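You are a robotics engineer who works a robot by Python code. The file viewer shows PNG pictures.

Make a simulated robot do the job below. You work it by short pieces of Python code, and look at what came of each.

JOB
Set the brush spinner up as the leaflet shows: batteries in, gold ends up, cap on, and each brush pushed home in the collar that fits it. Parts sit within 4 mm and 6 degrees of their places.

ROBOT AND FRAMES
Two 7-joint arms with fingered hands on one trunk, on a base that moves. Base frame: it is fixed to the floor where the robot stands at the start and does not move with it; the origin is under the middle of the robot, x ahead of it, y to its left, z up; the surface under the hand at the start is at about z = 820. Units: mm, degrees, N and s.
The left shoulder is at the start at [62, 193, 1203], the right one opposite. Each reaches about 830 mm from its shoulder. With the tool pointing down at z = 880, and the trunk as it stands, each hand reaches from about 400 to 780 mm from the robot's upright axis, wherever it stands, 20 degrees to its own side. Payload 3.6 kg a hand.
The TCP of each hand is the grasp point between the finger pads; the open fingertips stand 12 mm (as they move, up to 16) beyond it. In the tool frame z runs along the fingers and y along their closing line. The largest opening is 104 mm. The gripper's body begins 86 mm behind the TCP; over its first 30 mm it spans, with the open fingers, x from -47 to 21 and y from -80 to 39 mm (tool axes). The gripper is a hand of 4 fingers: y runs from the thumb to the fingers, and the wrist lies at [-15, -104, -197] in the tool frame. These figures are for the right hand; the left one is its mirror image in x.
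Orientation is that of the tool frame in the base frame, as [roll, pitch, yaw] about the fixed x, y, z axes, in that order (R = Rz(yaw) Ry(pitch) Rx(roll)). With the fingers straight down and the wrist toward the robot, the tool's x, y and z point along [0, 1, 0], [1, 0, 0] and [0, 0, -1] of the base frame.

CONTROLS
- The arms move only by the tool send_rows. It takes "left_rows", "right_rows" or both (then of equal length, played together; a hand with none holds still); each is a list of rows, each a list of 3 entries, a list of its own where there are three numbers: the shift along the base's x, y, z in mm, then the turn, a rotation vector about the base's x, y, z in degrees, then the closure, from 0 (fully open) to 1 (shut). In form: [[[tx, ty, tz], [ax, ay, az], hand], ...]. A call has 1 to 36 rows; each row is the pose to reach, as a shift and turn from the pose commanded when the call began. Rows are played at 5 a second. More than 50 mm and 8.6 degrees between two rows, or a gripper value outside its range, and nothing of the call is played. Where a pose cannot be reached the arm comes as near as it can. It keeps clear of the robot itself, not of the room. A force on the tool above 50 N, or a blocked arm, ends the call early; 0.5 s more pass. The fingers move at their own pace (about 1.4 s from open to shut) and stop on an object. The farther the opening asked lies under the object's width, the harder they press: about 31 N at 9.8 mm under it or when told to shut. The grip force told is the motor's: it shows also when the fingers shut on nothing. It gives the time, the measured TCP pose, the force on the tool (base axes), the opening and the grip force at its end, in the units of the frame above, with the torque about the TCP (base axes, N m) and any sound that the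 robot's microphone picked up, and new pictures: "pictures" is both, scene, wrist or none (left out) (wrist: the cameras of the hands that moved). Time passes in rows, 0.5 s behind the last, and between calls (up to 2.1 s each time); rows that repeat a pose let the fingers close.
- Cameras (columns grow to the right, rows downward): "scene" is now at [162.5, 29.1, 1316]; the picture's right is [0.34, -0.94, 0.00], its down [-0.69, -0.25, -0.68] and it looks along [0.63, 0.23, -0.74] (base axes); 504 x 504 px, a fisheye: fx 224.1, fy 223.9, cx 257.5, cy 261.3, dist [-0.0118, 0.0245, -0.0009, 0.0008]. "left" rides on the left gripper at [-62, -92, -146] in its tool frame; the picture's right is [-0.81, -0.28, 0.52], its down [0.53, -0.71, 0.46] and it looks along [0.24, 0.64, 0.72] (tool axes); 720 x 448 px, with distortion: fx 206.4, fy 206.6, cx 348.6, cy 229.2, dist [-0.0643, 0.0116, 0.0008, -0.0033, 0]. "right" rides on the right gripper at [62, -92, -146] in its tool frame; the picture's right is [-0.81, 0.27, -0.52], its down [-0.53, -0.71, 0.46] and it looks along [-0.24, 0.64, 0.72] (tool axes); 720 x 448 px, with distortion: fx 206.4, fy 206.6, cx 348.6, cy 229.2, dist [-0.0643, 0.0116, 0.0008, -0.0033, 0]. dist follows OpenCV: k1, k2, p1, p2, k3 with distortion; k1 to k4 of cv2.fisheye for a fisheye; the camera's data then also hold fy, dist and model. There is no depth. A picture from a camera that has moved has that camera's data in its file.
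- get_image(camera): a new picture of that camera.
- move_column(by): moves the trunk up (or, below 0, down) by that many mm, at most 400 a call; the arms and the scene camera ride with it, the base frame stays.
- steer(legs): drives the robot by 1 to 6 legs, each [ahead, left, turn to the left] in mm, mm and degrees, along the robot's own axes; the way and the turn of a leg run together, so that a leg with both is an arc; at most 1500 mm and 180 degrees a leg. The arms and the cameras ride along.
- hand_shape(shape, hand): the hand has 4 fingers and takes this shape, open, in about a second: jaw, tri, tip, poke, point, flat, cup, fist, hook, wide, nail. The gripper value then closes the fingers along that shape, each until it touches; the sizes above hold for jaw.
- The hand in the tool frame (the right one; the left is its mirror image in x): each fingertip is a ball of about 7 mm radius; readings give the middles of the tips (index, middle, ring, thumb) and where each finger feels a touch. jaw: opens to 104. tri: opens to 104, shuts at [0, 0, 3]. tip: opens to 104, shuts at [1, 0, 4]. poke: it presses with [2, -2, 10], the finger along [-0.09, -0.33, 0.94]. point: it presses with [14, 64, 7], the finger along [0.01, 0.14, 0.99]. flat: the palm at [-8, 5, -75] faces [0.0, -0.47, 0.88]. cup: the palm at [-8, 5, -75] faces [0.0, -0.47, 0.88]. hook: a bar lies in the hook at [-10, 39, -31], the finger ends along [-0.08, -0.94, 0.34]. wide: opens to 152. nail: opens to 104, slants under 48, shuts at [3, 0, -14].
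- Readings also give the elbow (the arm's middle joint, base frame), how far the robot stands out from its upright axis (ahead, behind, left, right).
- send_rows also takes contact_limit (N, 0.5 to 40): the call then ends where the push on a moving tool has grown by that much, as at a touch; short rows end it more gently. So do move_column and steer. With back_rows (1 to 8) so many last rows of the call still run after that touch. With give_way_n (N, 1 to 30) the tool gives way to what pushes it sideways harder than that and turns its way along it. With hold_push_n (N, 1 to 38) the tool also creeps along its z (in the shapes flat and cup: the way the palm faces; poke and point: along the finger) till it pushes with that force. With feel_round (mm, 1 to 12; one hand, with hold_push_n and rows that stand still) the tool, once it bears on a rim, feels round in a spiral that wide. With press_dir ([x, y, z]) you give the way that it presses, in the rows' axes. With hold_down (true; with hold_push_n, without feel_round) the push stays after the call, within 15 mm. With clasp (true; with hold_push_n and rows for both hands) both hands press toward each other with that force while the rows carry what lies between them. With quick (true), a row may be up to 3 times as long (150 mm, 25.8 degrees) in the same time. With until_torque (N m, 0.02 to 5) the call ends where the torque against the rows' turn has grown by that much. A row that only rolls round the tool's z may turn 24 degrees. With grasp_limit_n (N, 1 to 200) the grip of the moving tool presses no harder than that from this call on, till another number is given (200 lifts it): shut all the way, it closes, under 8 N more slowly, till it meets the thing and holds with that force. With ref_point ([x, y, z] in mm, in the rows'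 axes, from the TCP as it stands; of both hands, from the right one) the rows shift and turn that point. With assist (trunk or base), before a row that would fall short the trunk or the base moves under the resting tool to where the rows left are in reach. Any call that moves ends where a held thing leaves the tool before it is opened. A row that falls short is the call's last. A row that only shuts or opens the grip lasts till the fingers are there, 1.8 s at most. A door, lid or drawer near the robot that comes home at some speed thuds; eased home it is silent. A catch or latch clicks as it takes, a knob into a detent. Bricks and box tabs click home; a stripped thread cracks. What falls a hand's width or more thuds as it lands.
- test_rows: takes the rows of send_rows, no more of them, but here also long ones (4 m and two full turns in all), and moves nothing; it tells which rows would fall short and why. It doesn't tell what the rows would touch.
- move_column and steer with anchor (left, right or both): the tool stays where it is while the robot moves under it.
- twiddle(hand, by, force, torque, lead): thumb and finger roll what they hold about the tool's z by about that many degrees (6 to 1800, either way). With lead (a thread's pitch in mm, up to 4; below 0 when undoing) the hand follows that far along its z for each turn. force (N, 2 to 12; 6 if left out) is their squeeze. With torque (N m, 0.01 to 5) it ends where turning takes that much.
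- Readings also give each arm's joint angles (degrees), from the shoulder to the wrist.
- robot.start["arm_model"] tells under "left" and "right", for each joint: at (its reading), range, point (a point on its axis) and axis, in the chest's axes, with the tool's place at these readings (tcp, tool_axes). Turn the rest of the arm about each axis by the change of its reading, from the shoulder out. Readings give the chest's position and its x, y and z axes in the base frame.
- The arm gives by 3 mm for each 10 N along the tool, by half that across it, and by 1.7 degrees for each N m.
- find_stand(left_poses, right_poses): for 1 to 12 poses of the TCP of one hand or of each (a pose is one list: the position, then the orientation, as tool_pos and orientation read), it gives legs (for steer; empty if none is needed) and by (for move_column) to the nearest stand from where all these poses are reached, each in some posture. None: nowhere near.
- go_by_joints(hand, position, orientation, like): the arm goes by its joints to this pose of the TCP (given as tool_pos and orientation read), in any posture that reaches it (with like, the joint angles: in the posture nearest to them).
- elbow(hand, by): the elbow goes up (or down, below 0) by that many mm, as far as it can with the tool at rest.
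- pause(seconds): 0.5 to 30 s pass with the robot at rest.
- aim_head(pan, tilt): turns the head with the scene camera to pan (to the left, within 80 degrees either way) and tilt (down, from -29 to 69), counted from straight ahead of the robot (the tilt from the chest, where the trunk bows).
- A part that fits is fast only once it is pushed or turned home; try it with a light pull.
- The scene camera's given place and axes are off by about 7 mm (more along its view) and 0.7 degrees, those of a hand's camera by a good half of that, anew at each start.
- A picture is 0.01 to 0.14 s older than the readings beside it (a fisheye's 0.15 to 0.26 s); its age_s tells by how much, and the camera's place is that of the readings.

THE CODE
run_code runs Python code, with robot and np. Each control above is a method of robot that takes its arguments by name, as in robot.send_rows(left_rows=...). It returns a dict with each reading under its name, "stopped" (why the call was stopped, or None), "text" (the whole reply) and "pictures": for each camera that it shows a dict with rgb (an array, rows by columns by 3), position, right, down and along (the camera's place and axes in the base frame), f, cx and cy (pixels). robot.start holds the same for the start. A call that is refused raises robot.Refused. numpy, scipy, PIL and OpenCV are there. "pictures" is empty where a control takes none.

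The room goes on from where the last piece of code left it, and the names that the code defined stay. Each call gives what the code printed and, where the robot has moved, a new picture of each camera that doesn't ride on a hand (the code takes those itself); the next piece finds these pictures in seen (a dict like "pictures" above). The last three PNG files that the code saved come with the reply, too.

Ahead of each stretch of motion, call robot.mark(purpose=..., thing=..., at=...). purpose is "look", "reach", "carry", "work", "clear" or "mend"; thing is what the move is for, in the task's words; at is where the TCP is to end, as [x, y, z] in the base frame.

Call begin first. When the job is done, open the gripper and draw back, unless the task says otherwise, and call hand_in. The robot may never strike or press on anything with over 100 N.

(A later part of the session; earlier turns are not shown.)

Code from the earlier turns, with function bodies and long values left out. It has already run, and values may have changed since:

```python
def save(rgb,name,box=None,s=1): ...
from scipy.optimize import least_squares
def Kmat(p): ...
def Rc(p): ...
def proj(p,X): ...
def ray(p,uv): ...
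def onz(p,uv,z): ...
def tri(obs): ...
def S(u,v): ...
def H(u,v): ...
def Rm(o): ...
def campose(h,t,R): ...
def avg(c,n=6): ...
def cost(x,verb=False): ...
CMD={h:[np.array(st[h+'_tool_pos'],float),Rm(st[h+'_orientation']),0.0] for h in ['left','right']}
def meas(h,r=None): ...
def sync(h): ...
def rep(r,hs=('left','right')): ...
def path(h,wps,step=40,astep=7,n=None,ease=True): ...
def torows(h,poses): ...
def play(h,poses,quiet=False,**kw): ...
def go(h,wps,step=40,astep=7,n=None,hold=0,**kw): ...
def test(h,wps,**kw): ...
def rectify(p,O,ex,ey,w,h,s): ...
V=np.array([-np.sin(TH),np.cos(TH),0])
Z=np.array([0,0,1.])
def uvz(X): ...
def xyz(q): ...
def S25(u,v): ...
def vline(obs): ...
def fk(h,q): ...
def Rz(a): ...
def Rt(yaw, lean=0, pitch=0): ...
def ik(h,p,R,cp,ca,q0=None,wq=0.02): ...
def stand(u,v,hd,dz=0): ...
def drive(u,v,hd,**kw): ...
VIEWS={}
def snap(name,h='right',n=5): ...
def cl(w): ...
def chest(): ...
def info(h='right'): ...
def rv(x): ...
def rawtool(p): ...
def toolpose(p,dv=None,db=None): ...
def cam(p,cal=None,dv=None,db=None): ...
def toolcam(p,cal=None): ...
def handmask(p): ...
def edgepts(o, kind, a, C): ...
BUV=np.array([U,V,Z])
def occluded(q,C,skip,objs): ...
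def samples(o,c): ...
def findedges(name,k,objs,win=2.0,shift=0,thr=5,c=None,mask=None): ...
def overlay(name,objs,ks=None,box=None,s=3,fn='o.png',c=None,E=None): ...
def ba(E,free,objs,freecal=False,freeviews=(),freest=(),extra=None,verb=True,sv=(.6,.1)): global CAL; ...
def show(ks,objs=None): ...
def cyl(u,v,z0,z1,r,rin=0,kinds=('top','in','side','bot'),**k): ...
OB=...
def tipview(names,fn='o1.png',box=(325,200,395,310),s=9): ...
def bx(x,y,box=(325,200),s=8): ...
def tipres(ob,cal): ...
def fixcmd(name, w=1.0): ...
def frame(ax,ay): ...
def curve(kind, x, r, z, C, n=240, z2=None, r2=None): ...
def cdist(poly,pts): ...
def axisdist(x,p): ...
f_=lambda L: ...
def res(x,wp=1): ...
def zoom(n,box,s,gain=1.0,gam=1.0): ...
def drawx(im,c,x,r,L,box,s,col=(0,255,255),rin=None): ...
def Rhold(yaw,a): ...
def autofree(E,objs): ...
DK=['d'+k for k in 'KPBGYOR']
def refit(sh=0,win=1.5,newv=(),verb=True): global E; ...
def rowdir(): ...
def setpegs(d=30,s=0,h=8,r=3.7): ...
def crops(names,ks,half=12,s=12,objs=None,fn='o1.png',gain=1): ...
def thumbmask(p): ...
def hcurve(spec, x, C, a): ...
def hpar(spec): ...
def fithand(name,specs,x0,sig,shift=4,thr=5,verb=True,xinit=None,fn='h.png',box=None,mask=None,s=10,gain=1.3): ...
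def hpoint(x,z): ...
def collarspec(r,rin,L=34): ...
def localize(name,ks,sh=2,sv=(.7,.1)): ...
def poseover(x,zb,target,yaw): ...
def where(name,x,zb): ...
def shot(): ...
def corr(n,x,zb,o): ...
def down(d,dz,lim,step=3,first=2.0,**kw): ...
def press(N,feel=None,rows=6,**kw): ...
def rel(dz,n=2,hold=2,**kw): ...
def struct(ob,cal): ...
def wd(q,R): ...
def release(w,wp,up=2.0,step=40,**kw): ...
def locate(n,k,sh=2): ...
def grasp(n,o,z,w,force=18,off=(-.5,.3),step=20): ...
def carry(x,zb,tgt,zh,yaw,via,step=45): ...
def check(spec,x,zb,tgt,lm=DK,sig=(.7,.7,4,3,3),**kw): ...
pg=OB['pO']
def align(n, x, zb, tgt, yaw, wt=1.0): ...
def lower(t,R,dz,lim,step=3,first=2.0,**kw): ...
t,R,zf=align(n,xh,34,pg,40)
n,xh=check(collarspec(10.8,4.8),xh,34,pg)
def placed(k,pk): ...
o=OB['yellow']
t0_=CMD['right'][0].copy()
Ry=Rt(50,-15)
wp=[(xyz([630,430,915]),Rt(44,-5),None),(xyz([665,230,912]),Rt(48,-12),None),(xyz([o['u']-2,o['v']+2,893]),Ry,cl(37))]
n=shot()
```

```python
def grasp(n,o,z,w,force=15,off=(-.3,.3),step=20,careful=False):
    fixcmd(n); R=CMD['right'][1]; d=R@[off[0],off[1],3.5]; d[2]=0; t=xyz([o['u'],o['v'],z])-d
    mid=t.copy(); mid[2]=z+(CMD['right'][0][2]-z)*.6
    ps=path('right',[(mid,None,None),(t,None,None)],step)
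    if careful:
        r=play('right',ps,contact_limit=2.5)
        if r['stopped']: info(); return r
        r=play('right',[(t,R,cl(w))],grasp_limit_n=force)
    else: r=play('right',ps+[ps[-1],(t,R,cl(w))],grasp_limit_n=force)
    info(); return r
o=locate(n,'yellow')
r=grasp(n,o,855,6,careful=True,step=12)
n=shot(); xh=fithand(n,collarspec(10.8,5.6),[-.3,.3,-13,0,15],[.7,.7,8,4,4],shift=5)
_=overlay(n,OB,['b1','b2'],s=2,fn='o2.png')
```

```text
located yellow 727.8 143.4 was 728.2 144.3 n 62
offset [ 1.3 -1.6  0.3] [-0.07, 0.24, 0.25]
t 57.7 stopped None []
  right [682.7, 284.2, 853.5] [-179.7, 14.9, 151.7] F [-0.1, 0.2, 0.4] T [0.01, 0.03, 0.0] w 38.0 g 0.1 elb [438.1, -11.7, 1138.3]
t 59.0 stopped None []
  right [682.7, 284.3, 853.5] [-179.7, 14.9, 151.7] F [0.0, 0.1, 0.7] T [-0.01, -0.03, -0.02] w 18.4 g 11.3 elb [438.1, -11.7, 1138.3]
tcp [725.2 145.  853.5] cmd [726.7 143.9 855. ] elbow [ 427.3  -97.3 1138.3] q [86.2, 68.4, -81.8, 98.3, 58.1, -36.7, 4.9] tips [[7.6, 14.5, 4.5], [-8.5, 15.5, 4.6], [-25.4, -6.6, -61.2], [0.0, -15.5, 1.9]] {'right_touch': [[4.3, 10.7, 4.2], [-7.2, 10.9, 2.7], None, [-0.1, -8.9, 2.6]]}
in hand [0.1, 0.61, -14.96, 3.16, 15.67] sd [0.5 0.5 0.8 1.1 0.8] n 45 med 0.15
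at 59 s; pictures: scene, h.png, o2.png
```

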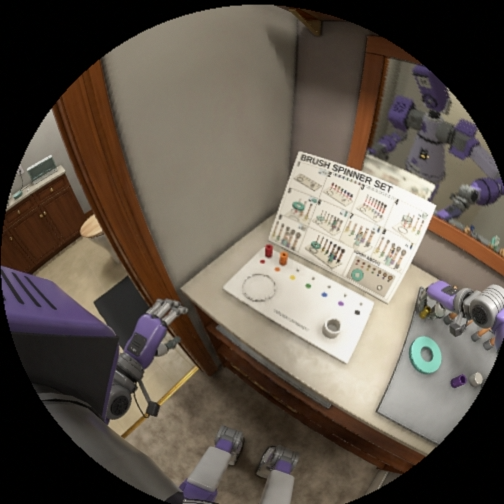

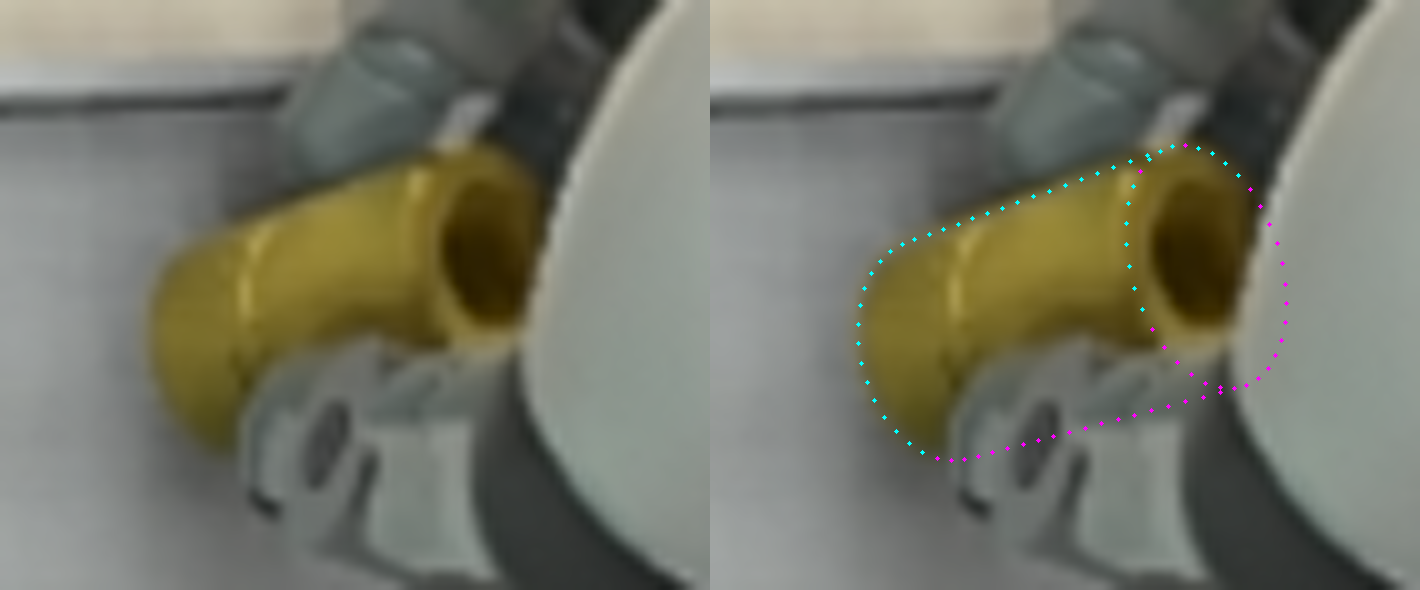

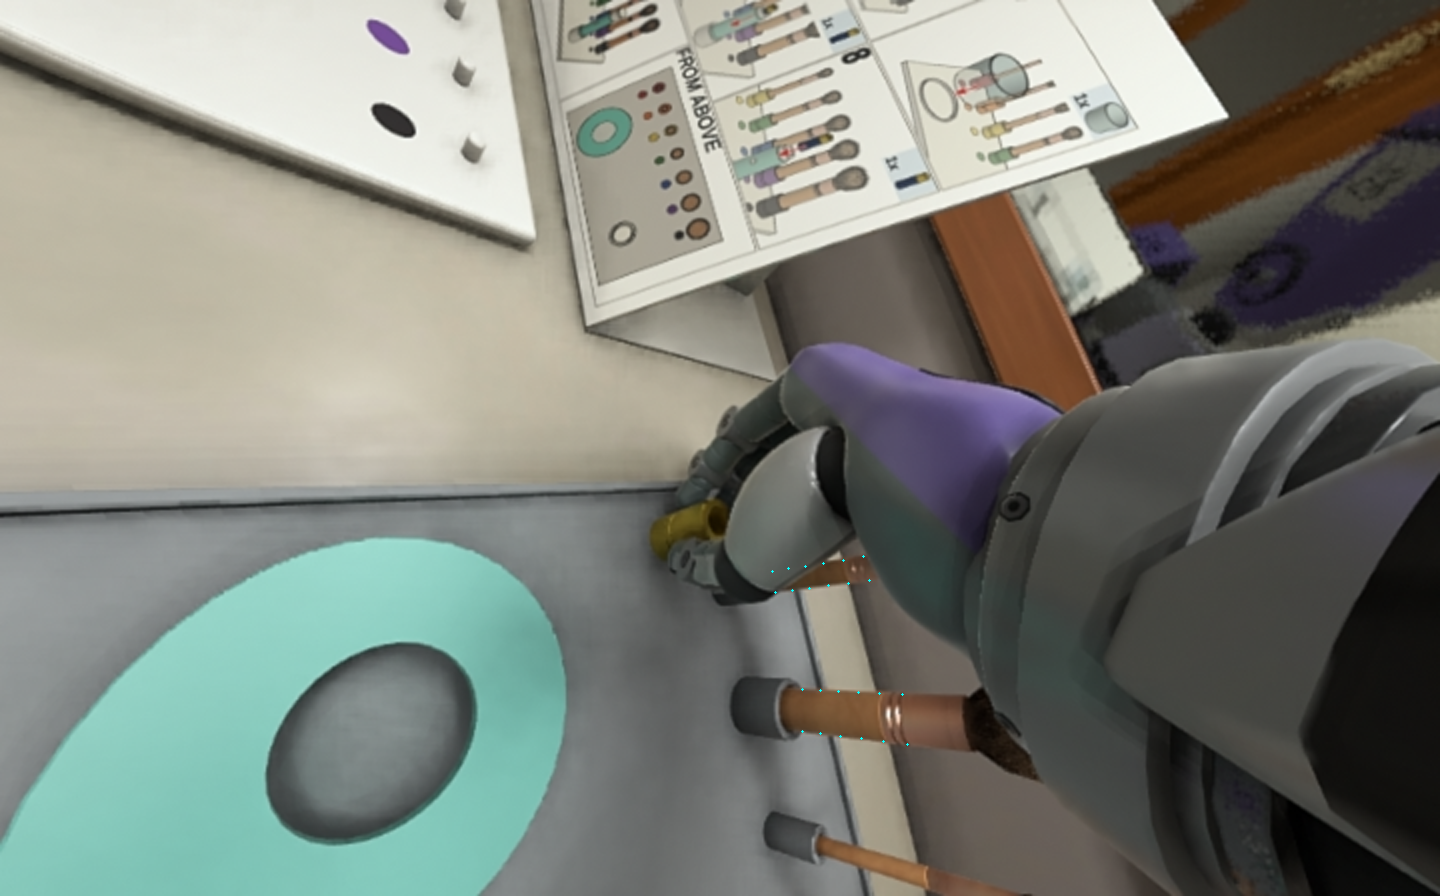

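```python
def putcollar(k,pk,spec,x,yaw,via):
    pg=OB[pk]; robot.mark(purpose='carry',thing=k+' collar',at=list(xyz([pg['u'],pg['v'],858])))
    r=carry(x,34,pg,850,yaw,via)
    if r is None or r['stopped']: return None,x
    n,x=check(spec,x,34,pg,fn='h0.png'); w,a=where(n,x,34)
    if np.hypot(w[0]-pg['u'],w[1]-pg['v'])>3.5: print('too far'); return None,x
    t,R,zf=align(n,x,34,pg,yaw); r=lower(t,R,zf-833.4+4,6); info()
    n,x=check(spec,x,34,pg); w,a=where(n,x,34)
    if w[2]>837.5:
        r=press(9,3); n,x=check(spec,x,34,pg)
    return n,x
t0_=CMD['right'][0].copy(); xh[3]=1.5
n,xh=putcollar('yellow','pY',collarspec(10.8,5.6),xh,38,[(t0_+Z*32,None,None),(xyz([695,185,905]),None,None),(xyz([645,300,912]),Rt(44,-15),None)])
```

```text
t 61.9 stopped None []
  right [518.9, 646.1, 873.4] [178.5, 15.9, 138.9] F [-0.2, 0.3, 0.0] T [0.03, 0.0, -0.01] w 16.9 g 11.1 elb [450.9, 303.1, 1082.4]
tcp [635.4 531.9 873.4] cmd [636.7 530.7 872.4] elbow [ 501.6  208.9 1082.4] q [91.8, 6.8, -84.7, 80.7, 26.9, -77.2, 52.8] tips [[8.8, 12.9, 3.0], [-8.5, 14.6, 4.0], [-24.9, -3.6, -66.4], [0.0, -15.5, 1.9]] {'right_touch': [[6.2, 9.4, 3.7], [-7.2, 11.1, 3.0], None, [-1.1, -9.5, 2.8]]}
localized on ['dB', 'dG', 'dO', 'dP', 'dR', 'dY'] [0.53, 1.29, -0.13, 0.03, -0.01, 0.12]
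in hand [-0.13, 0.37, -14.42, 2.54, 15.2] sd [0.4 0.5 0.8 1.  0.7] n 46 med 0.09
R25 foot [637.  532.1 850.3] off [-0.73, 1.67] tilt [-0.4, -1.2]
offset [-0.5  2.4  0.8] [-0.15, -0.14, -0.08]
t 63.3 stopped stopped in row 4 (right hand): the force on the tool changed by as much as was asked; the commanded pose now lies on the row's line, as far along as the tool got []
  right [521.3, 645.1, 868.3] [177.2, 15.4, 138.7] F [-1.2, 0.1, 3.1] T [-0.02, 0.01, 0.0] w 16.2 g 15.2 elb [451.1, 297.5, 1078.1]
tcp [637.6 530.4 868.3] cmd [637.6 530.4 868.3] elbow [ 500.6  203.3 1078.1] q [91.0, 7.8, -84.7, 81.8, 25.2, -76.3, 53.8] tips [[8.8, 12.9, 3.0], [-7.4, 15.4, 2.8], [-24.9, -3.6, -66.4], [0.0, -15.5, 1.9]] {'right_touch': [[6.6, 8.8, 3.6], [-7.2, 10.2, 3.2], None, [-1.6, -10.4, 3.4]]}
localized on ['dB', 'dG', 'dO', 'dP', 'dR', 'dY'] [0.47, -0.19, 0.47, 0.01, 0.0, 0.01]
in hand [-0.16, 0.37, -14.91, 2.48, 14.82] sd [0.4 0.5 0.8 1.1 0.7] n 45 med 0.13
R26 foot [638.5 529.7 846.9] off [0.77, -0.77] tilt [0.5, -0.4]
t 67.6 stopped stopped in row 6 (right hand): it sank and bears again, or is held from two sides; the commanded pose is now the measured one []
  right [518.7, 645.9, 857.1] [177.0, 14.9, 138.9] F [-0.1, 0.6, 2.4] T [-0.02, 0.02, -0.04] w 17.5 g 14.8 elb [450.1, 294.9, 1069.4]
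['the right tool went since the first touch: [-1.4, 0.5, -9.1]', 'stopped in row 6 (right hand): it sank and bears again, or is held from two sides; the commanded pose is now the measured one'] [-0.65, 0.45, 3.96]
localized on ['dB', 'dG', 'dO', 'dP', 'dR', 'dY'] [0.39, -0.53, -0.36, -0.02, -0.02, 0.02]
in hand [-0.33, 0.2, -15.46, 2.39, 15.58] sd [0.5 0.5 0.8 1.  0.8] n 45 med 0.13
R27 foot [636.4 530.6 835.5] off [-1.38, 0.08] tilt [-0.1, 0.8]
at 68 s; pictures: scene, h0.png, h.png
```

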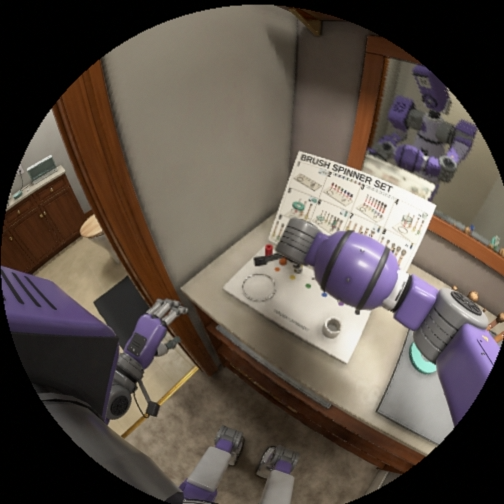

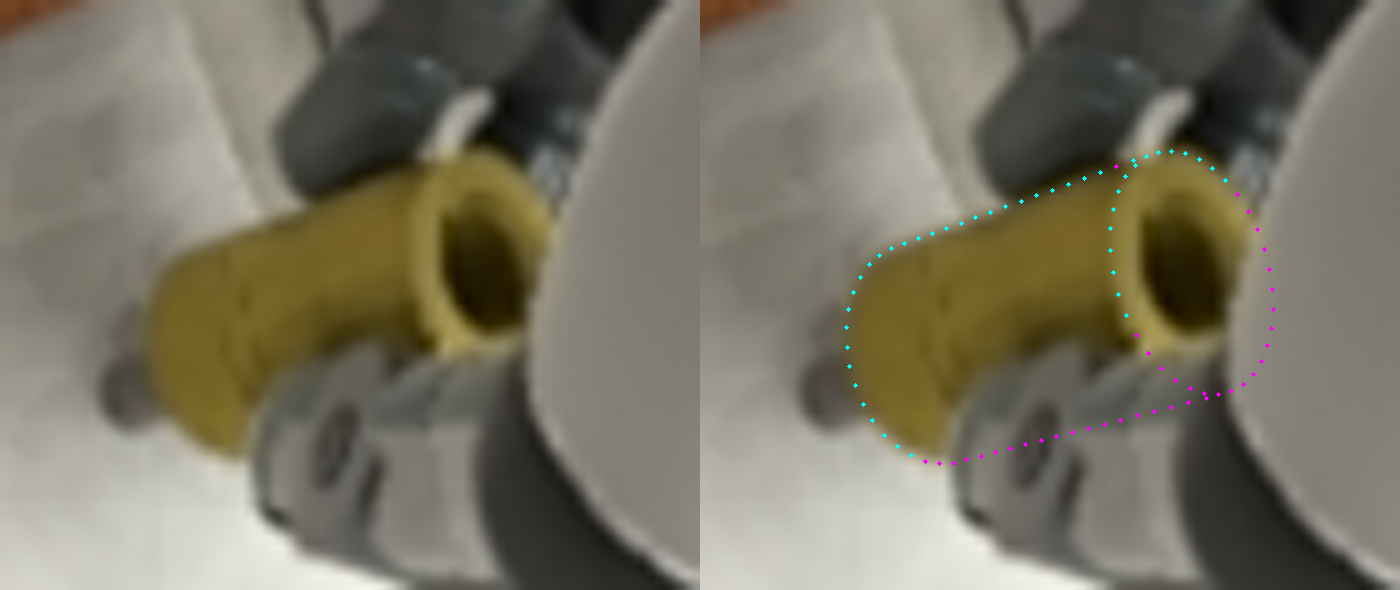

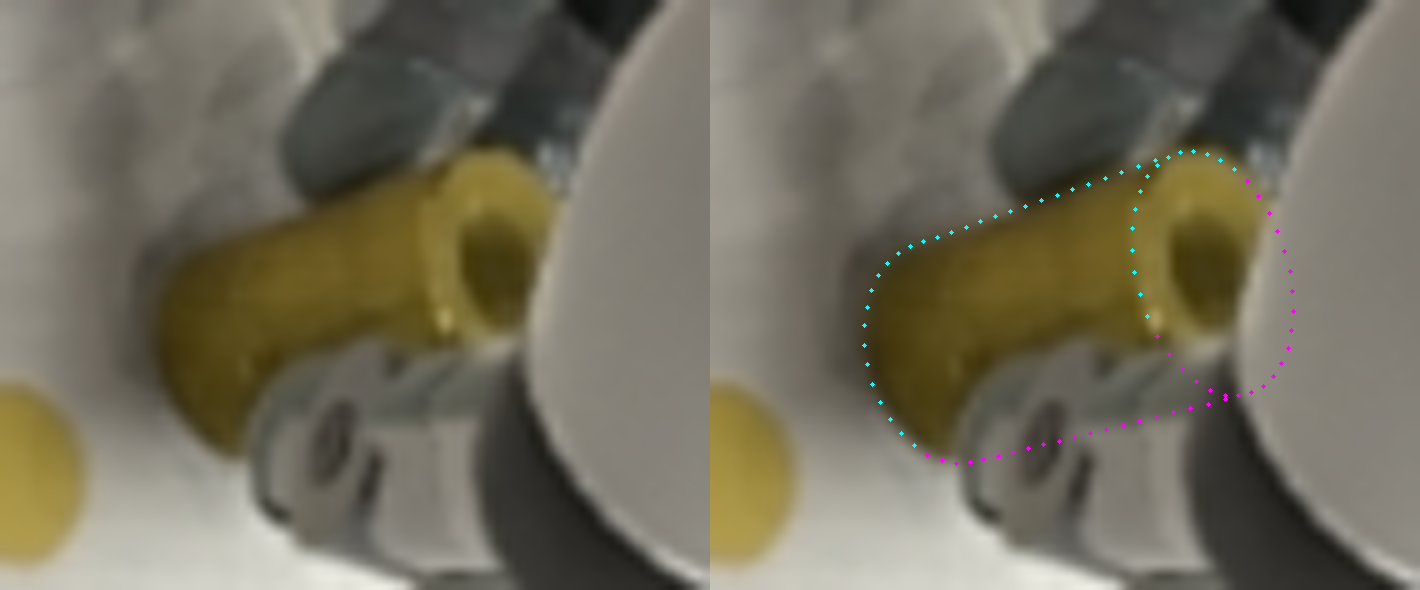

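```python
placed('yellow','pY')
OB['bowl']=cyl(560,-232,830,895,45,0,('top','side','bot'),rb=38,n=48)
a=overlay('R18',OB,['bowl','green'],box=(420,320,570,448),s=5,fn=None); b=overlay('R1',OB,['bowl','green'],box=(280,240,430,368),s=5,fn=None)
c_=overlay('R8',OB,['bowl','green'],box=(300,320,450,448),s=5,fn=None); d=overlay('R3',OB,['bowl','green'],box=(260,320,410,448),s=5,fn=None)
save(np.vstack([np.hstack([a,b]),np.hstack([c_,d])]),'o1.png')
```

```text
at 68 s; pictures: o1.png
```

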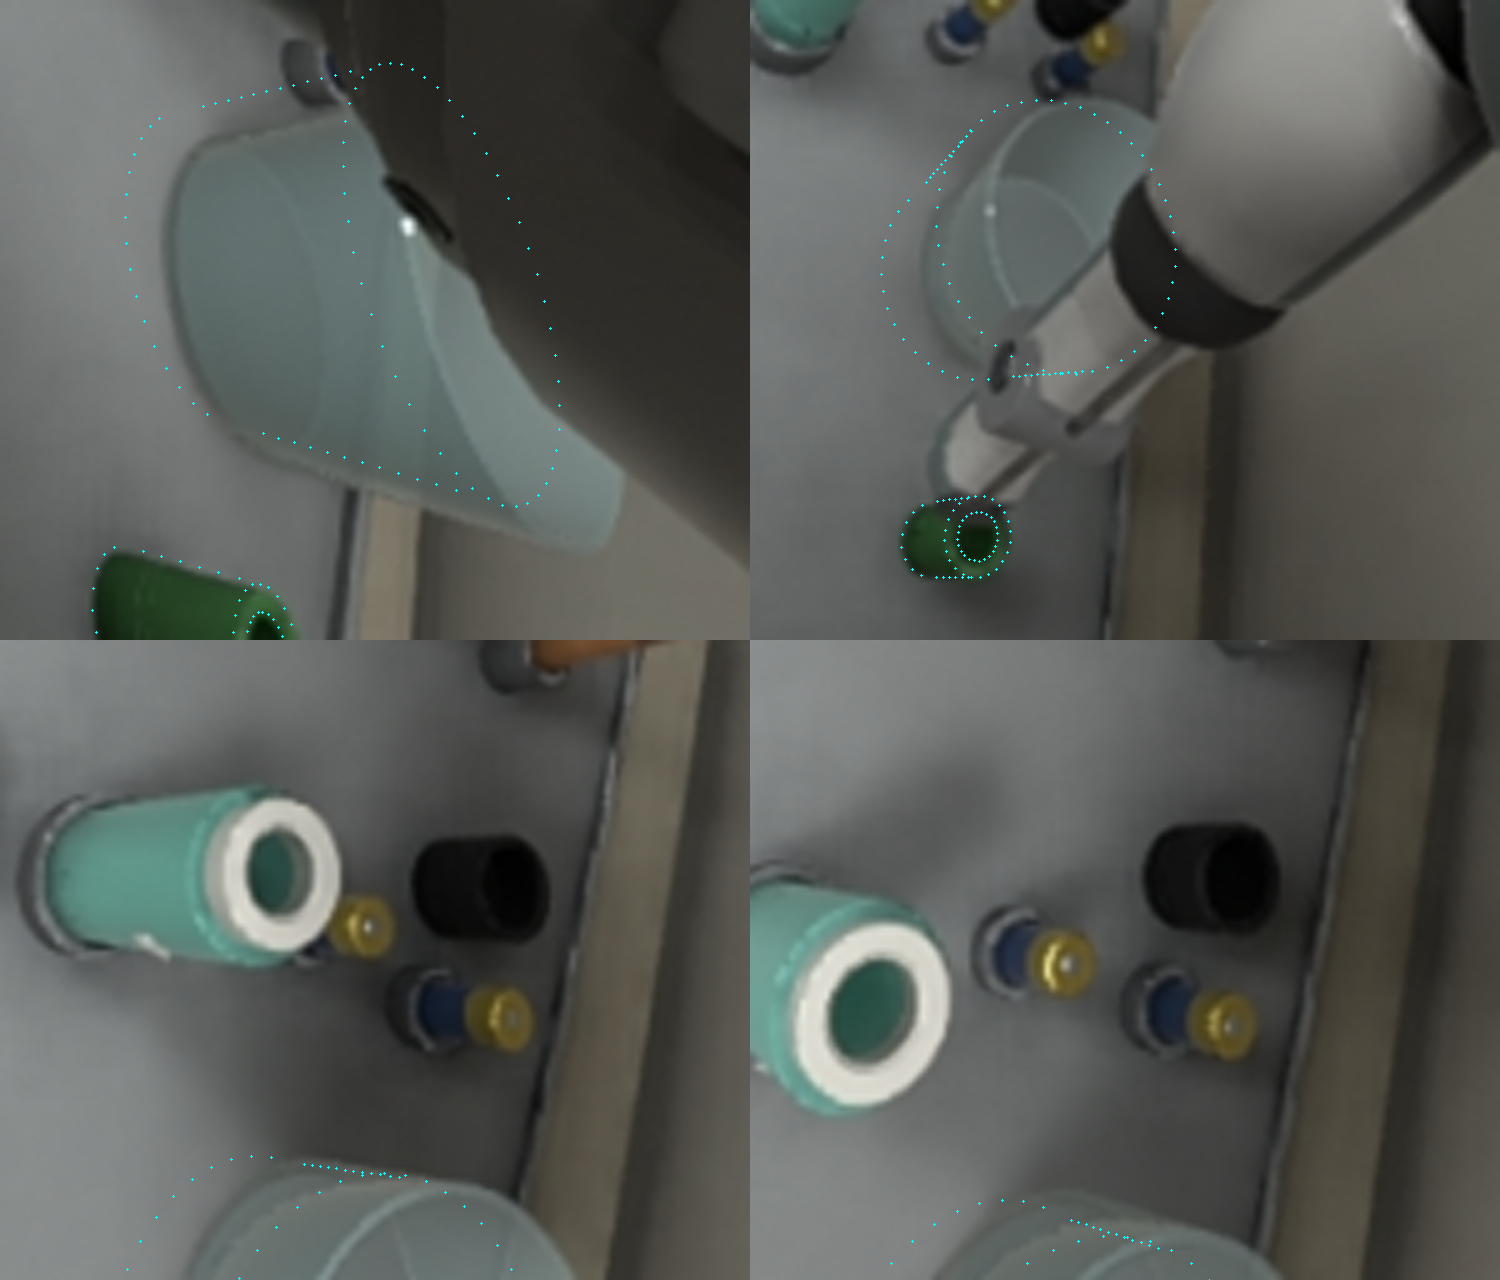

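```python
def circ(u,v,z,r,n=200):
    a=np.linspace(0,2*np.pi,n); return np.c_[u+r*np.cos(a),v+r*np.sin(a),np.full(n,z)]@BUV
q=lambda L,box,ox=0,oy=0:np.array([bx(x-ox,y-oy,box,5) for x,y in L])
rim={'R18':q([(407,225),(425,320),(455,410),(500,490),(560,543),(600,548),(622,500)],(420,320)),'R1':q([(990,210),(1005,150),(1050,108),(1100,98),(1150,117),(997,270),(1015,303)],(280,240),750),'R8':q([(320,1265),(370,1205),(440,1180),(500,1192),(560,1255)],(300,320),0,640),'R3':q([(1075,1270),(1110,1240),(1170,1228),(1240,1250)],(260,320),750,640)}
foot={'R18':q([(200,148),(172,200),(168,270),(190,360),(240,435)],(420,320)),'R1':q([(935,210),(922,270),(940,330),(975,368)],(280,240),750),'R8':q([(195,1270),(240,1195),(300,1160)],(300,320),0,640),'R3':q([(940,1265),(990,1212),(1050,1193)],(260,320),750,640)}
f=lambda x:np.concatenate([cdist(proj(cam(VIEWS[n]),circ(x[0],x[1],x[2],x[3])),v) for n,v in rim.items()]+[cdist(proj(cam(VIEWS[n]),circ(x[0],x[1],830.5,x[4])),v) for n,v in foot.items()])
s=least_squares(f,[555,-245,900,45,37],loss='soft_l1'); print(s.x,s.fun)
OB['bowl'].update(u=s.x[0],v=s.x[1],z1=s.x[2],r=s.x[3],rb=s.x[4])
show(['green','black','bat1','bat2','b7','b6','neck','cap','purple','blue'])
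```

```text
[ 564.7 -247.5  899.7   46.2   38.3] [-0.8 -0.4  0.3  0.4 -0.4  0.8  0.6 -0.7 -0.9 -1.1 -0.4 -0.2 -0.  -0.3  0.9  1.3  0.  -0.4 -1.4  1.1  1.8 -0.1 -2.3 -1.2 -1.1 -0.6 -0.4 -0.4  0.7  0.1  0.2
  0.7 -1.6 -0.6  0.7  0.9  1.3  0.2]
green {'u': 470.3, 'v': -233.5, 'z0': 830.0, 'z1': 864.0, 'r': 11.1, 'rin': 6.8}
black {'u': 684.3, 'v': -250.1, 'z0': 829.8, 'z1': 863.7, 'r': 14.5, 'rin': 13.0}
bat1 {'u': 649.3, 'v': -201.0, 'z0': 840.0, 'z1': 878.2, 'r': 6.5, 'rin': 0.0}
bat2 {'u': 649.1, 'v': -250.7, 'z0': 840.0, 'z1': 878.8, 'r': 6.4, 'rin': 0.0}
b7 {'u': 764.5, 'v': -245.9, 'z0': 852.0, 'z1': 920.0, 'r': 6.5, 'rin': 0.0}
b6 {'u': 764.0, 'v': -185.7, 'z0': 852.0, 'z1': 920.0, 'r': 4.5, 'rin': 0.0}
neck {'u': 628.9, 'v': -136.1, 'z0': 940.0, 'z1': 953.1, 'r': 13.2, 'rin': 7.6}
cap {'u': 621.9, 'v': -81.7, 'z0': 827.0, 'z1': 853.2, 'r': 16.0, 'rin': 0.0}
purple {'u': 584.3, 'v': -14.0, 'z0': 829.4, 'z1': 863.7, 'r': 13.1, 'rin': 9.8}
blue {'u': 448.3, 'v': -71.2, 'z0': 830.0, 'z1': 864.0, 'r': 11.7, 'rin': 8.6}
at 68 s; pictures: none, as the robot has not moved
```

```python
def check(spec,x,zb,tgt,lm=DK,sig=(.7,.6,4,3,3),xy=(-.5,1.0),**kw):
    n=shot(); localize(n,lm); x0=np.array(x); x0[:2]=xy; x=fithand(n,spec,x0,list(sig),xinit=x,**kw); w,a=where(n,x,zb)
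    print(n,'foot',w,'off',np.round([w[0]-tgt['u'],w[1]-tgt['v']],2).tolist(),'tilt',np.round(np.degrees(a[:2]),1).tolist()); return n,x
def leave(k,pk,nxt,tgt,wp,w=36,rise=34):
    placed(k,pk); t0=CMD['right'][0].copy()
    tx=test('right',[(t0+Z*rise,None,None)]+wp+[(tgt,None,None)],step=45)
    if not tx.startswith('every'): print(tx); return None
    robot.mark(purpose='clear',thing=k+' collar',at=list(t0+Z*rise))
    r=release(w,[(t0+Z*rise,None,None)],up=0,step=25,quiet=True)
    n=shot(); localize(n,DK); fixcmd(n); q=proj(cam(VIEWS[n]),xyz([OB[pk]['u'],OB[pk]['v'],850]))[0].astype(int)
    _=overlay(n,OB,DK+[k],box=(q[0]-70,q[1]-70,q[0]+50,q[1]+50),s=6,fn='o1.png')
    robot.mark(purpose='reach',thing=nxt,at=list(tgt))
    r=go('right',wp,step=45); info(); n=shot(); _=overlay(n,OB,s=2,fn='o2.png'); return n
fixcmd(n); o=OB['green']
wp=[(xyz([615,280,918]),Rt(15,-6),None),(xyz([570,30,920]),Rt(-22),None),(xyz([490,-170,915]),Rt(-52),None),(xyz([o['u'],o['v'],890]),Rt(-60),cl(37))]
n=leave('yellow','pY','green collar',xyz([o['u'],o['v'],856]),wp)
```

```text
offset [ 0.2 -0.7  0.2] [-0.03, 0.12, -0.04]
localized on ['dB', 'dG', 'dO', 'dP', 'dR', 'dY'] [0.31, 1.36, -0.32, 0.03, -0.01, 0.05]
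offset [-0.3 -1.  -1.7] [0.08, 0.0, 0.0]
t 73.9 stopped None []
  right [506.6, -137.3, 890.4] [-179.8, 0.1, 41.7] F [0.7, 1.2, -0.2] T [-0.01, 0.01, 0.02] w 37.8 g 0.0 elb [240.2, -123.2, 1300.8]
tcp [ 469.9 -233.9  890.4] cmd [ 470.3 -233.5  890. ] elbow [ 211.4 -167.9 1300.8] q [70.1, 122.5, -94.2, 120.0, 35.7, -44.8, 115.2] tips [[9.1, 25.4, 3.0], [-8.2, 25.5, 4.2], [-24.3, -7.0, -55.8], [0.8, -25.9, 3.2]] {}
at 74 s; pictures: scene, o1.png, o2.png
```

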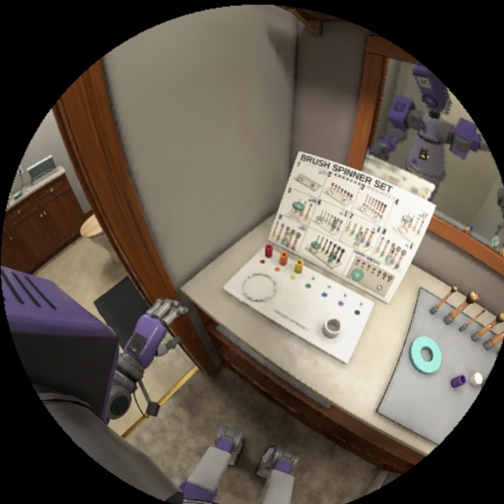

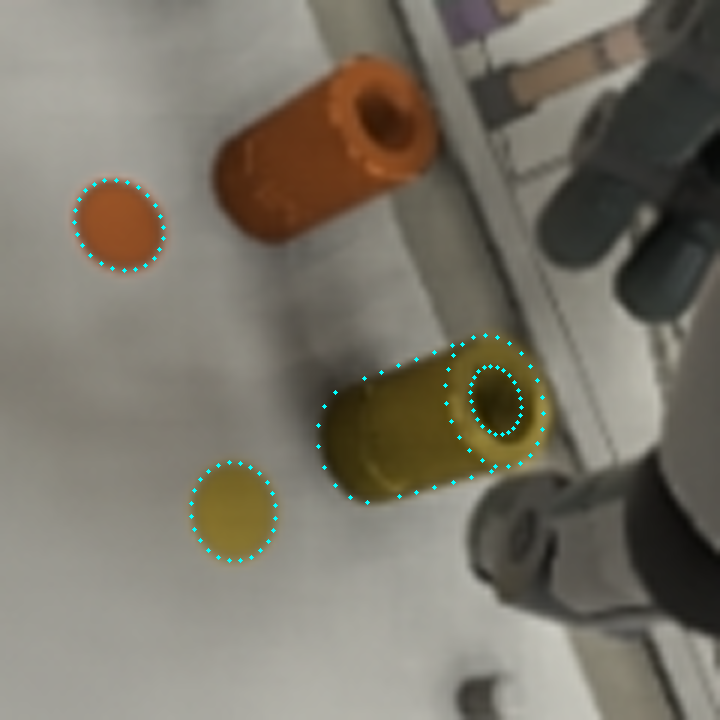

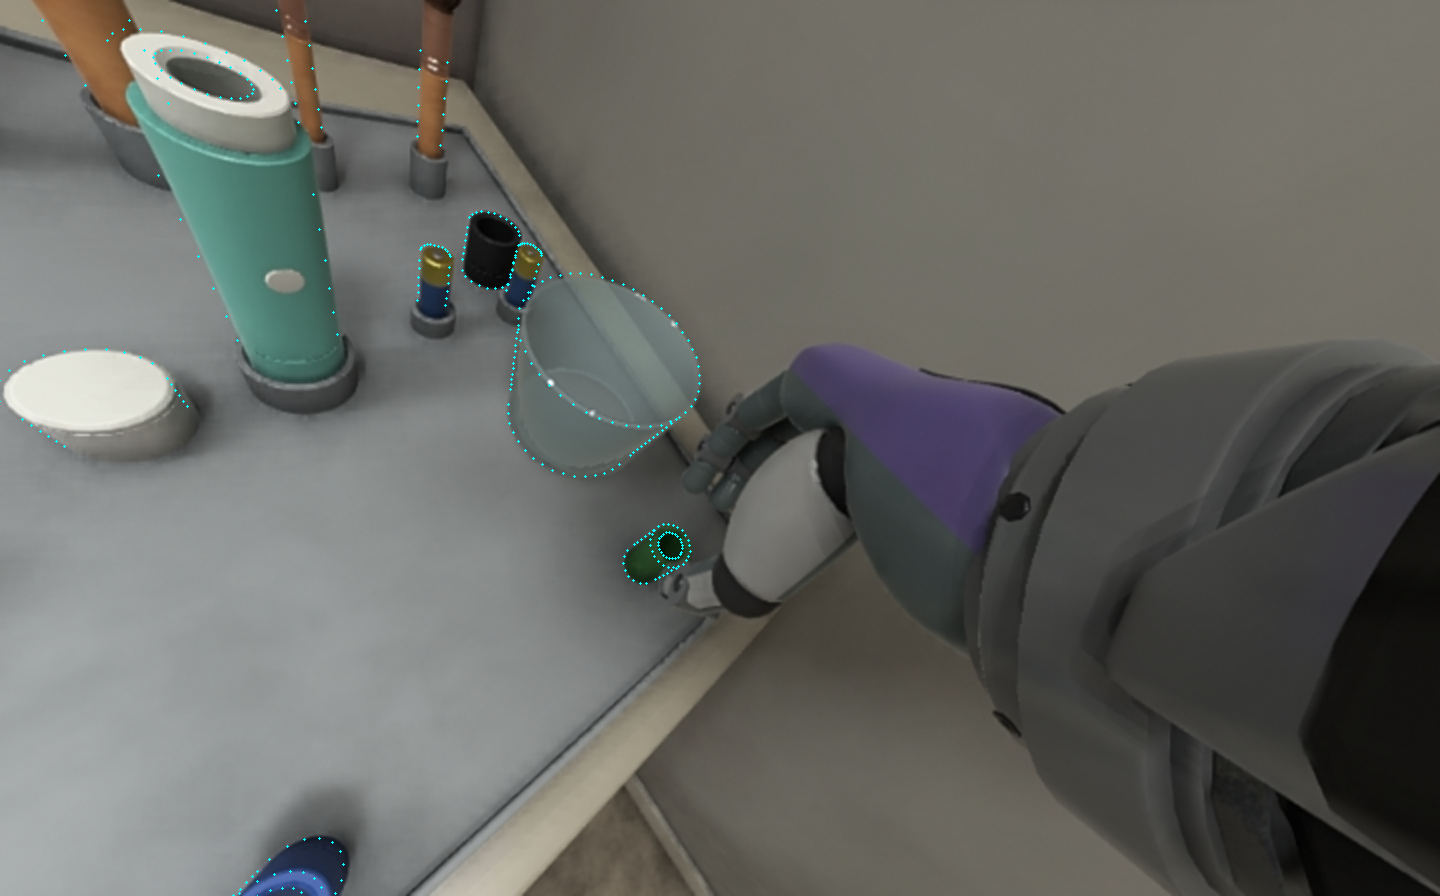

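```python
print(n); o=locate(n,'green'); r=grasp(n,o,856,6)
n=shot(); sp=collarspec(10.9,6.8); xh=fithand(n,sp,[-.5,1,-12,0,0],[.7,.6,8,3,3],shift=5,fn='h1.png')
if 12<r['right_width']<22 and not r['stopped']:
    t0_=CMD['right'][0].copy(); xh[3]*=.5
    n,xh=putcollar('green','pG',sp,xh,35,[(t0_+Z*35,None,None),(xyz([485,-180,915]),Rt(-54),None),(xyz([570,30,922]),Rt(-22),None),(xyz([620,280,915]),Rt(15),None)])
```

```text
R29
located green 469.6 -233.6 was 470.3 -233.5 n 47
offset [-0.6  0.2  0.5] [0.08, 0.2, 0.29]
t 76.3 stopped None []
  right [506.8, -136.1, 855.6] [-179.8, 0.1, 41.7] F [-0.7, -0.1, 0.1] T [-0.02, 0.03, 0.02] w 17.5 g 11.0 elb [256.3, -128.8, 1278.7]
tcp [ 470.3 -232.8  855.6] cmd [ 469.7 -233.2  856. ] elbow [ 226.1 -176.5 1278.7] q [71.9, 117.4, -99.7, 116.9, 29.5, -44.8, 120.8] tips [[8.7, 14.1, 2.5], [-9.3, 12.0, 3.4], [-24.7, -7.1, -60.0], [1.2, -15.9, 2.7]] {'right_touch': [[5.3, 10.0, 3.6], [-5.2, 10.4, 4.0], None, [1.1, -11.3, 3.2]]}
in hand [-0.99, 0.75, -12.66, 1.84, -0.02] sd [0.3 0.5 0.9 1.6 1. ] n 34 med 0.13
t 80.7 stopped None []
  right [534.1, 597.3, 874.5] [178.9, 0.0, 135.9] F [-0.2, -0.8, -0.4] T [0.02, 0.0, 0.02] w 15.0 g 10.3 elb [473.6, 220.3, 1065.9]
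tcp [640.8 481.1 874.5] cmd [638.9 480.9 874.8] elbow [ 507.6  123.2 1065.9] q [86.2, 22.0, -76.0, 92.9, 33.3, -69.5, 54.6] tips [[8.9, 13.3, 3.1], [-7.5, 14.7, 3.7], [-25.0, -3.9, -66.1], [-1.4, -16.2, 2.6]] {'right_touch': [[4.6, 10.1, 3.8], [-6.1, 9.2, 4.4], None, [0.4, -11.7, 3.3]]}
localized on ['dB', 'dG', 'dK', 'dO', 'dP', 'dR', 'dY'] [0.13, 0.39, -0.33, -0.04, -0.02, 0.04]
in hand [-0.95, 0.78, -12.45, 3.32, 1.79] sd [0.3 0.5 0.9 1.2 0.7] n 39 med 0.19
R31 foot [641.1 481.1 849.5] off [0.9, 0.52] tilt [-2.8, 0.2]
offset [ 1.9  0.4 -0.3] [0.12, -0.18, -0.4]
t 82.9 stopped stopped in row 7 (right hand): the force on the tool changed by as much as was asked; the commanded pose now lies on the row's line, as far along as the tool got []
  right [530.7, 596.6, 858.2] [176.6, 1.5, 136.4] F [0.2, -0.3, 2.3] T [-0.02, 0.01, 0.0] w 15.4 g 15.0 elb [466.8, 216.3, 1055.6]
tcp [637.3 481.  858.2] cmd [637.3 481.  858.2] elbow [ 500.1  120.6 1055.6] q [84.1, 22.0, -77.2, 93.5, 28.1, -68.2, 56.0] tips [[8.5, 12.9, 2.8], [-8.6, 12.9, 3.9], [-25.0, -3.9, -66.1], [-0.2, -15.3, 1.9]] {'right_touch': [[5.0, 9.2, 3.1], [-7.5, 9.8, 3.7], None, [0.5, -10.5, 3.4]]}
localized on ['dB', 'dG', 'dK', 'dO', 'dP', 'dR', 'dY'] [0.48, 0.47, 0.71, -0.02, -0.0, 0.05]
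in hand [-1.13, 0.77, -12.84, 4.68, 1.54] sd [0.3 0.5 0.8 1.1 0.7] n 43 med 0.09
R32 foot [639.1 480.7 834.9] off [-1.1, 0.17] tilt [-1.1, -0.8]
at 83 s; pictures: scene, h1.png, h0.png, h.png
```

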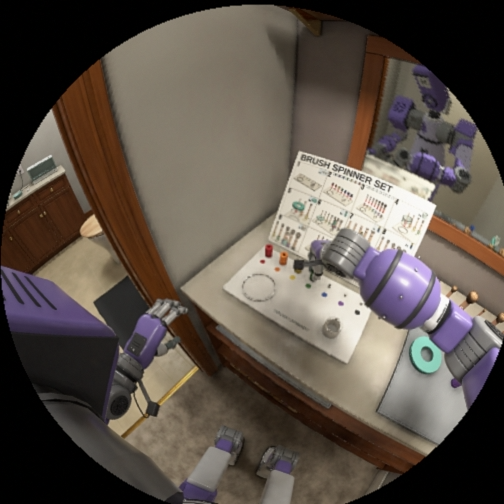

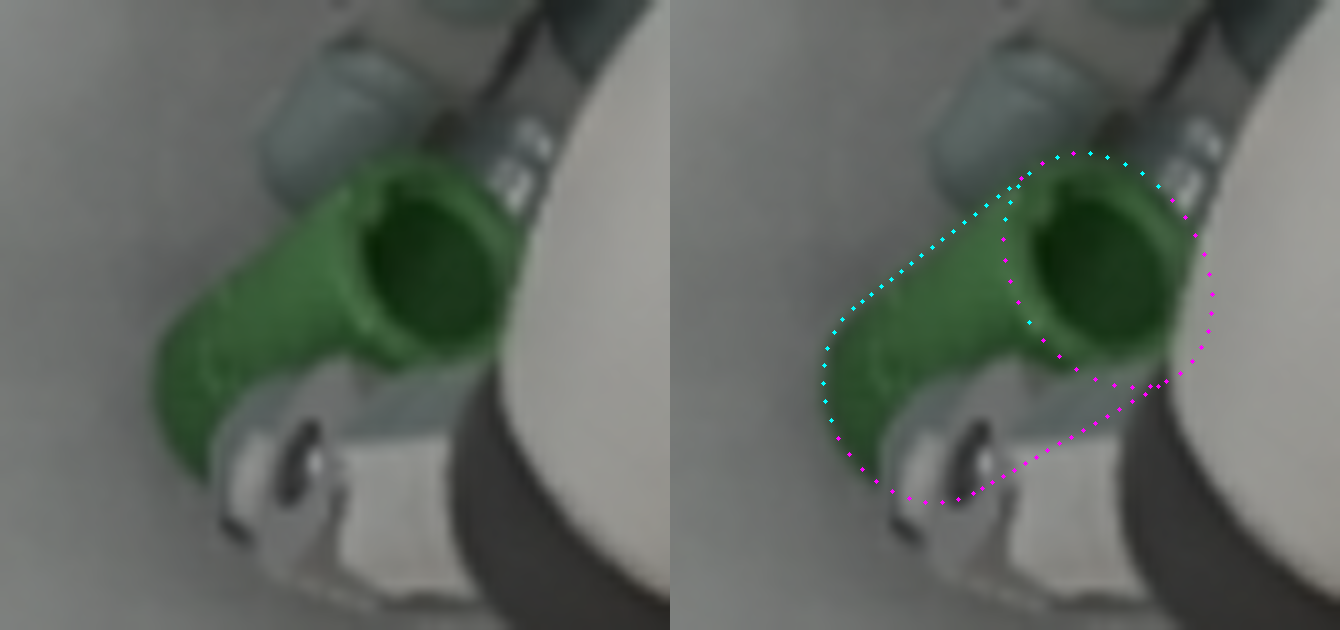

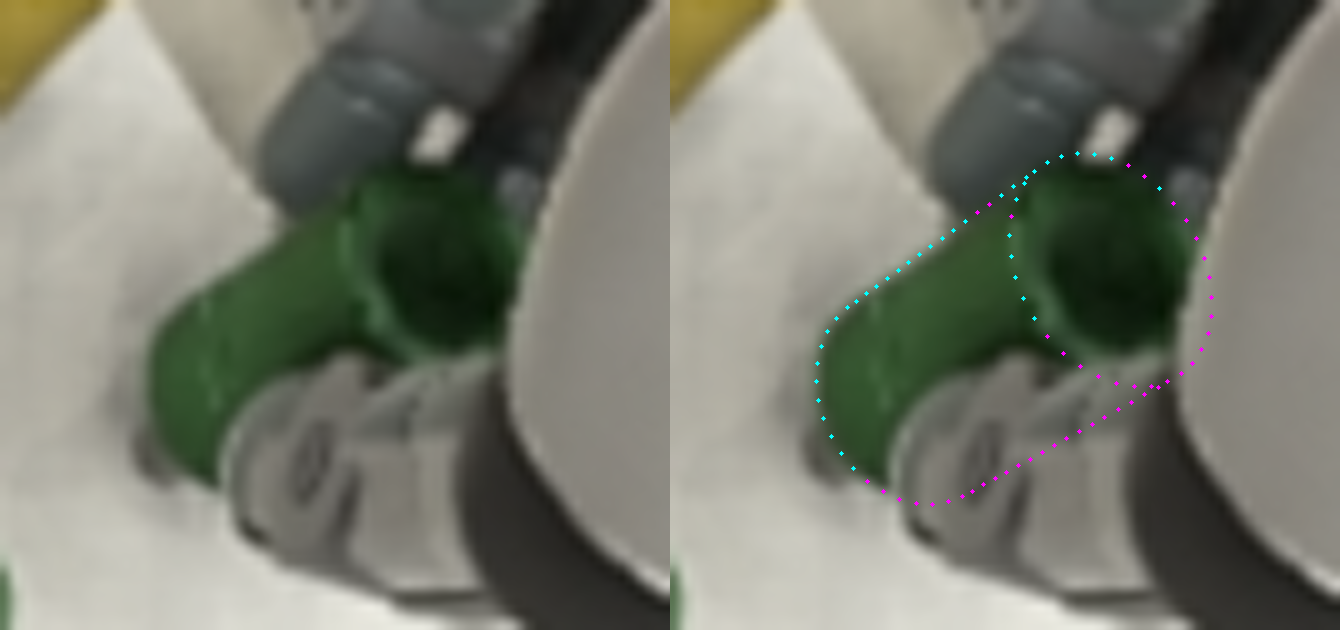

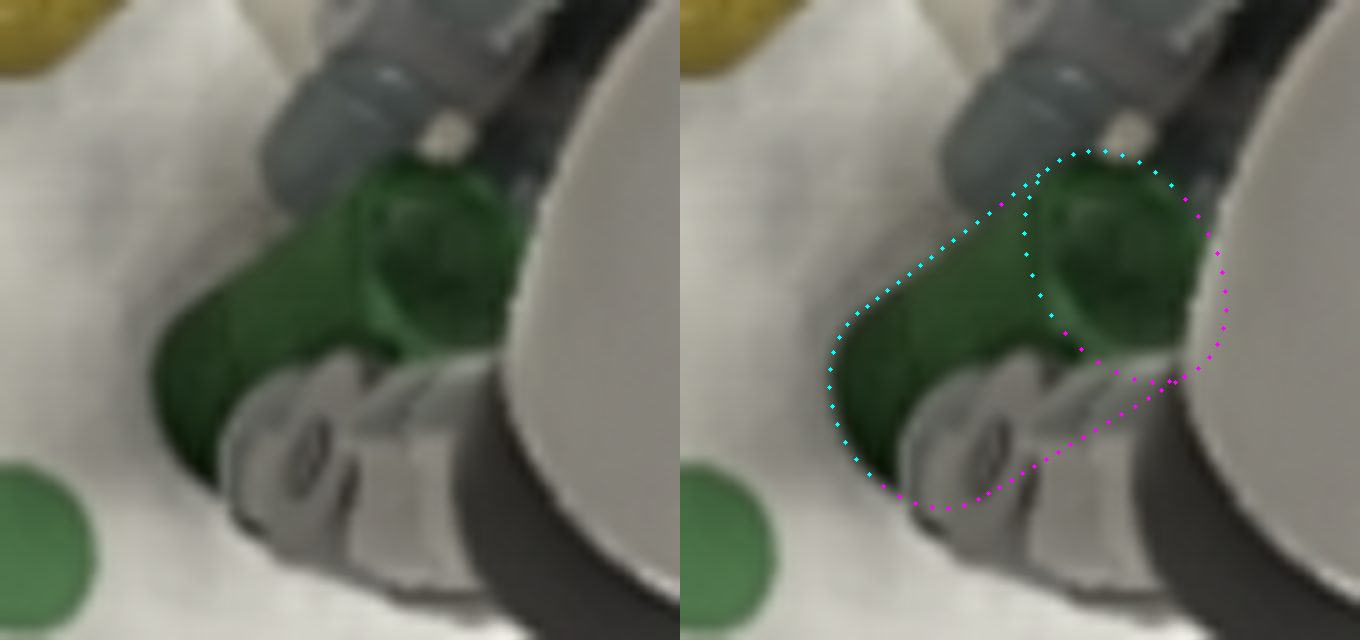

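```python
for L_ in (34,35,36):
    print(L_)
    for n_,pk,x0 in (('R13','pR',[-.5,1,-19,0,-6]),('R21','pO',[-.5,1,-12,0,0]),('R27','pY',[-.5,1,-14,0,15]),('R32','pG',[-.5,1,-12,0,1])):
        x=fithand(n_,collarspec(10.8,4,L_),x0,[.7,.6,4,5,5],fn=None,verb=False); w,a=where(n_,x,L_); print('  ',np.round(x,1),np.round(w-[OB[pk]['u'],OB[pk]['v'],833.4],1),np.round(np.degrees(a[:2]),1))
fixcmd(n); o=OB['blue']
wp=[(xyz([605,260,912]),Rt(28),None),(xyz([545,60,908]),Rt(18),None),(xyz([470,-50,898]),Rt(12),None),(xyz([o['u'],o['v'],890]),Rt(12),cl(39))]
n=leave('green','pG','blue collar',xyz([o['u'],o['v'],856]),wp)
```

```text
34
   [ -1.5   0.7 -19.8   1.4  -6.5] [1.2 0.4 0.4] [0.8 0.1]
   [  0.5   1.3 -12.4   2.7   0.1] [ 0.  -0.2  0.8] [-0.8  0.3]
   [ -0.8   0.7 -14.6   2.6  15.7] [-0.8  0.1  1.4] [-0.4  0.8]
   [ -1.1   0.8 -12.8   4.4   1.6] [-1.1  0.3  1.5] [-0.9 -0.6]
35
   [ -1.6   0.7 -20.    1.2  -6.7] [ 1.3  0.4 -0.5] [1.1 0.2]
   [  0.4   1.3 -12.6   1.6  -0.4] [ 0.5 -0.2  0.1] [0.4 0.6]
   [ -0.9   0.8 -15.2   1.3  14.8] [-0.2  0.1  1. ] [1.2 0.9]
   [ -1.1   0.8 -13.1   3.4   1. ] [-0.6  0.4  0.8] [ 0.3 -0.5]
36
   [ -1.6   0.8 -20.2   0.5  -6.9] [ 1.6  0.5 -1.2] [1.7 0.5]
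   [  0.4   1.3 -12.9   0.5  -0.9] [ 1.  -0.1 -0.7] [1.6 0.9]
   [ -0.9   0.8 -15.6   0.5  14.1] [0.3 0.  0.4] [2.3 0.9]
   [ -1.2   0.8 -13.5   2.1   0.4] [0.  0.4 0.2] [ 1.7 -0.2]
offset [0.7 0.4 1.3] [-0.07, -0.01, 0.0]
localized on ['dB', 'dG', 'dK', 'dO', 'dP', 'dR', 'dY'] [0.32, 0.54, -0.19, 0.03, -0.0, 0.01]
offset [ 0.5 -0.5 -1.2] [0.05, -0.09, 0.06]
t 88.3 stopped None []
  right [452.4, 18.0, 888.1] [180.0, 0.1, 113.3] F [-0.5, 0.0, 0.9] T [0.0, 0.0, -0.03] w 39.5 g 0.0 elb [197.3, -126.2, 1305.8]
tcp [447.2 -71.  888.1] cmd [448.3 -71.2 890. ] elbow [ 168.7 -162.4 1305.8] q [77.6, 129.4, -104.7, 133.9, 20.1, -10.3, 65.1] tips [[8.8, 25.4, 4.2], [-7.5, 25.7, 4.2], [-25.3, -6.8, -54.6], [-0.1, -26.4, 3.1]] {}
at 88 s; pictures: scene, o1.png, o2.png
```

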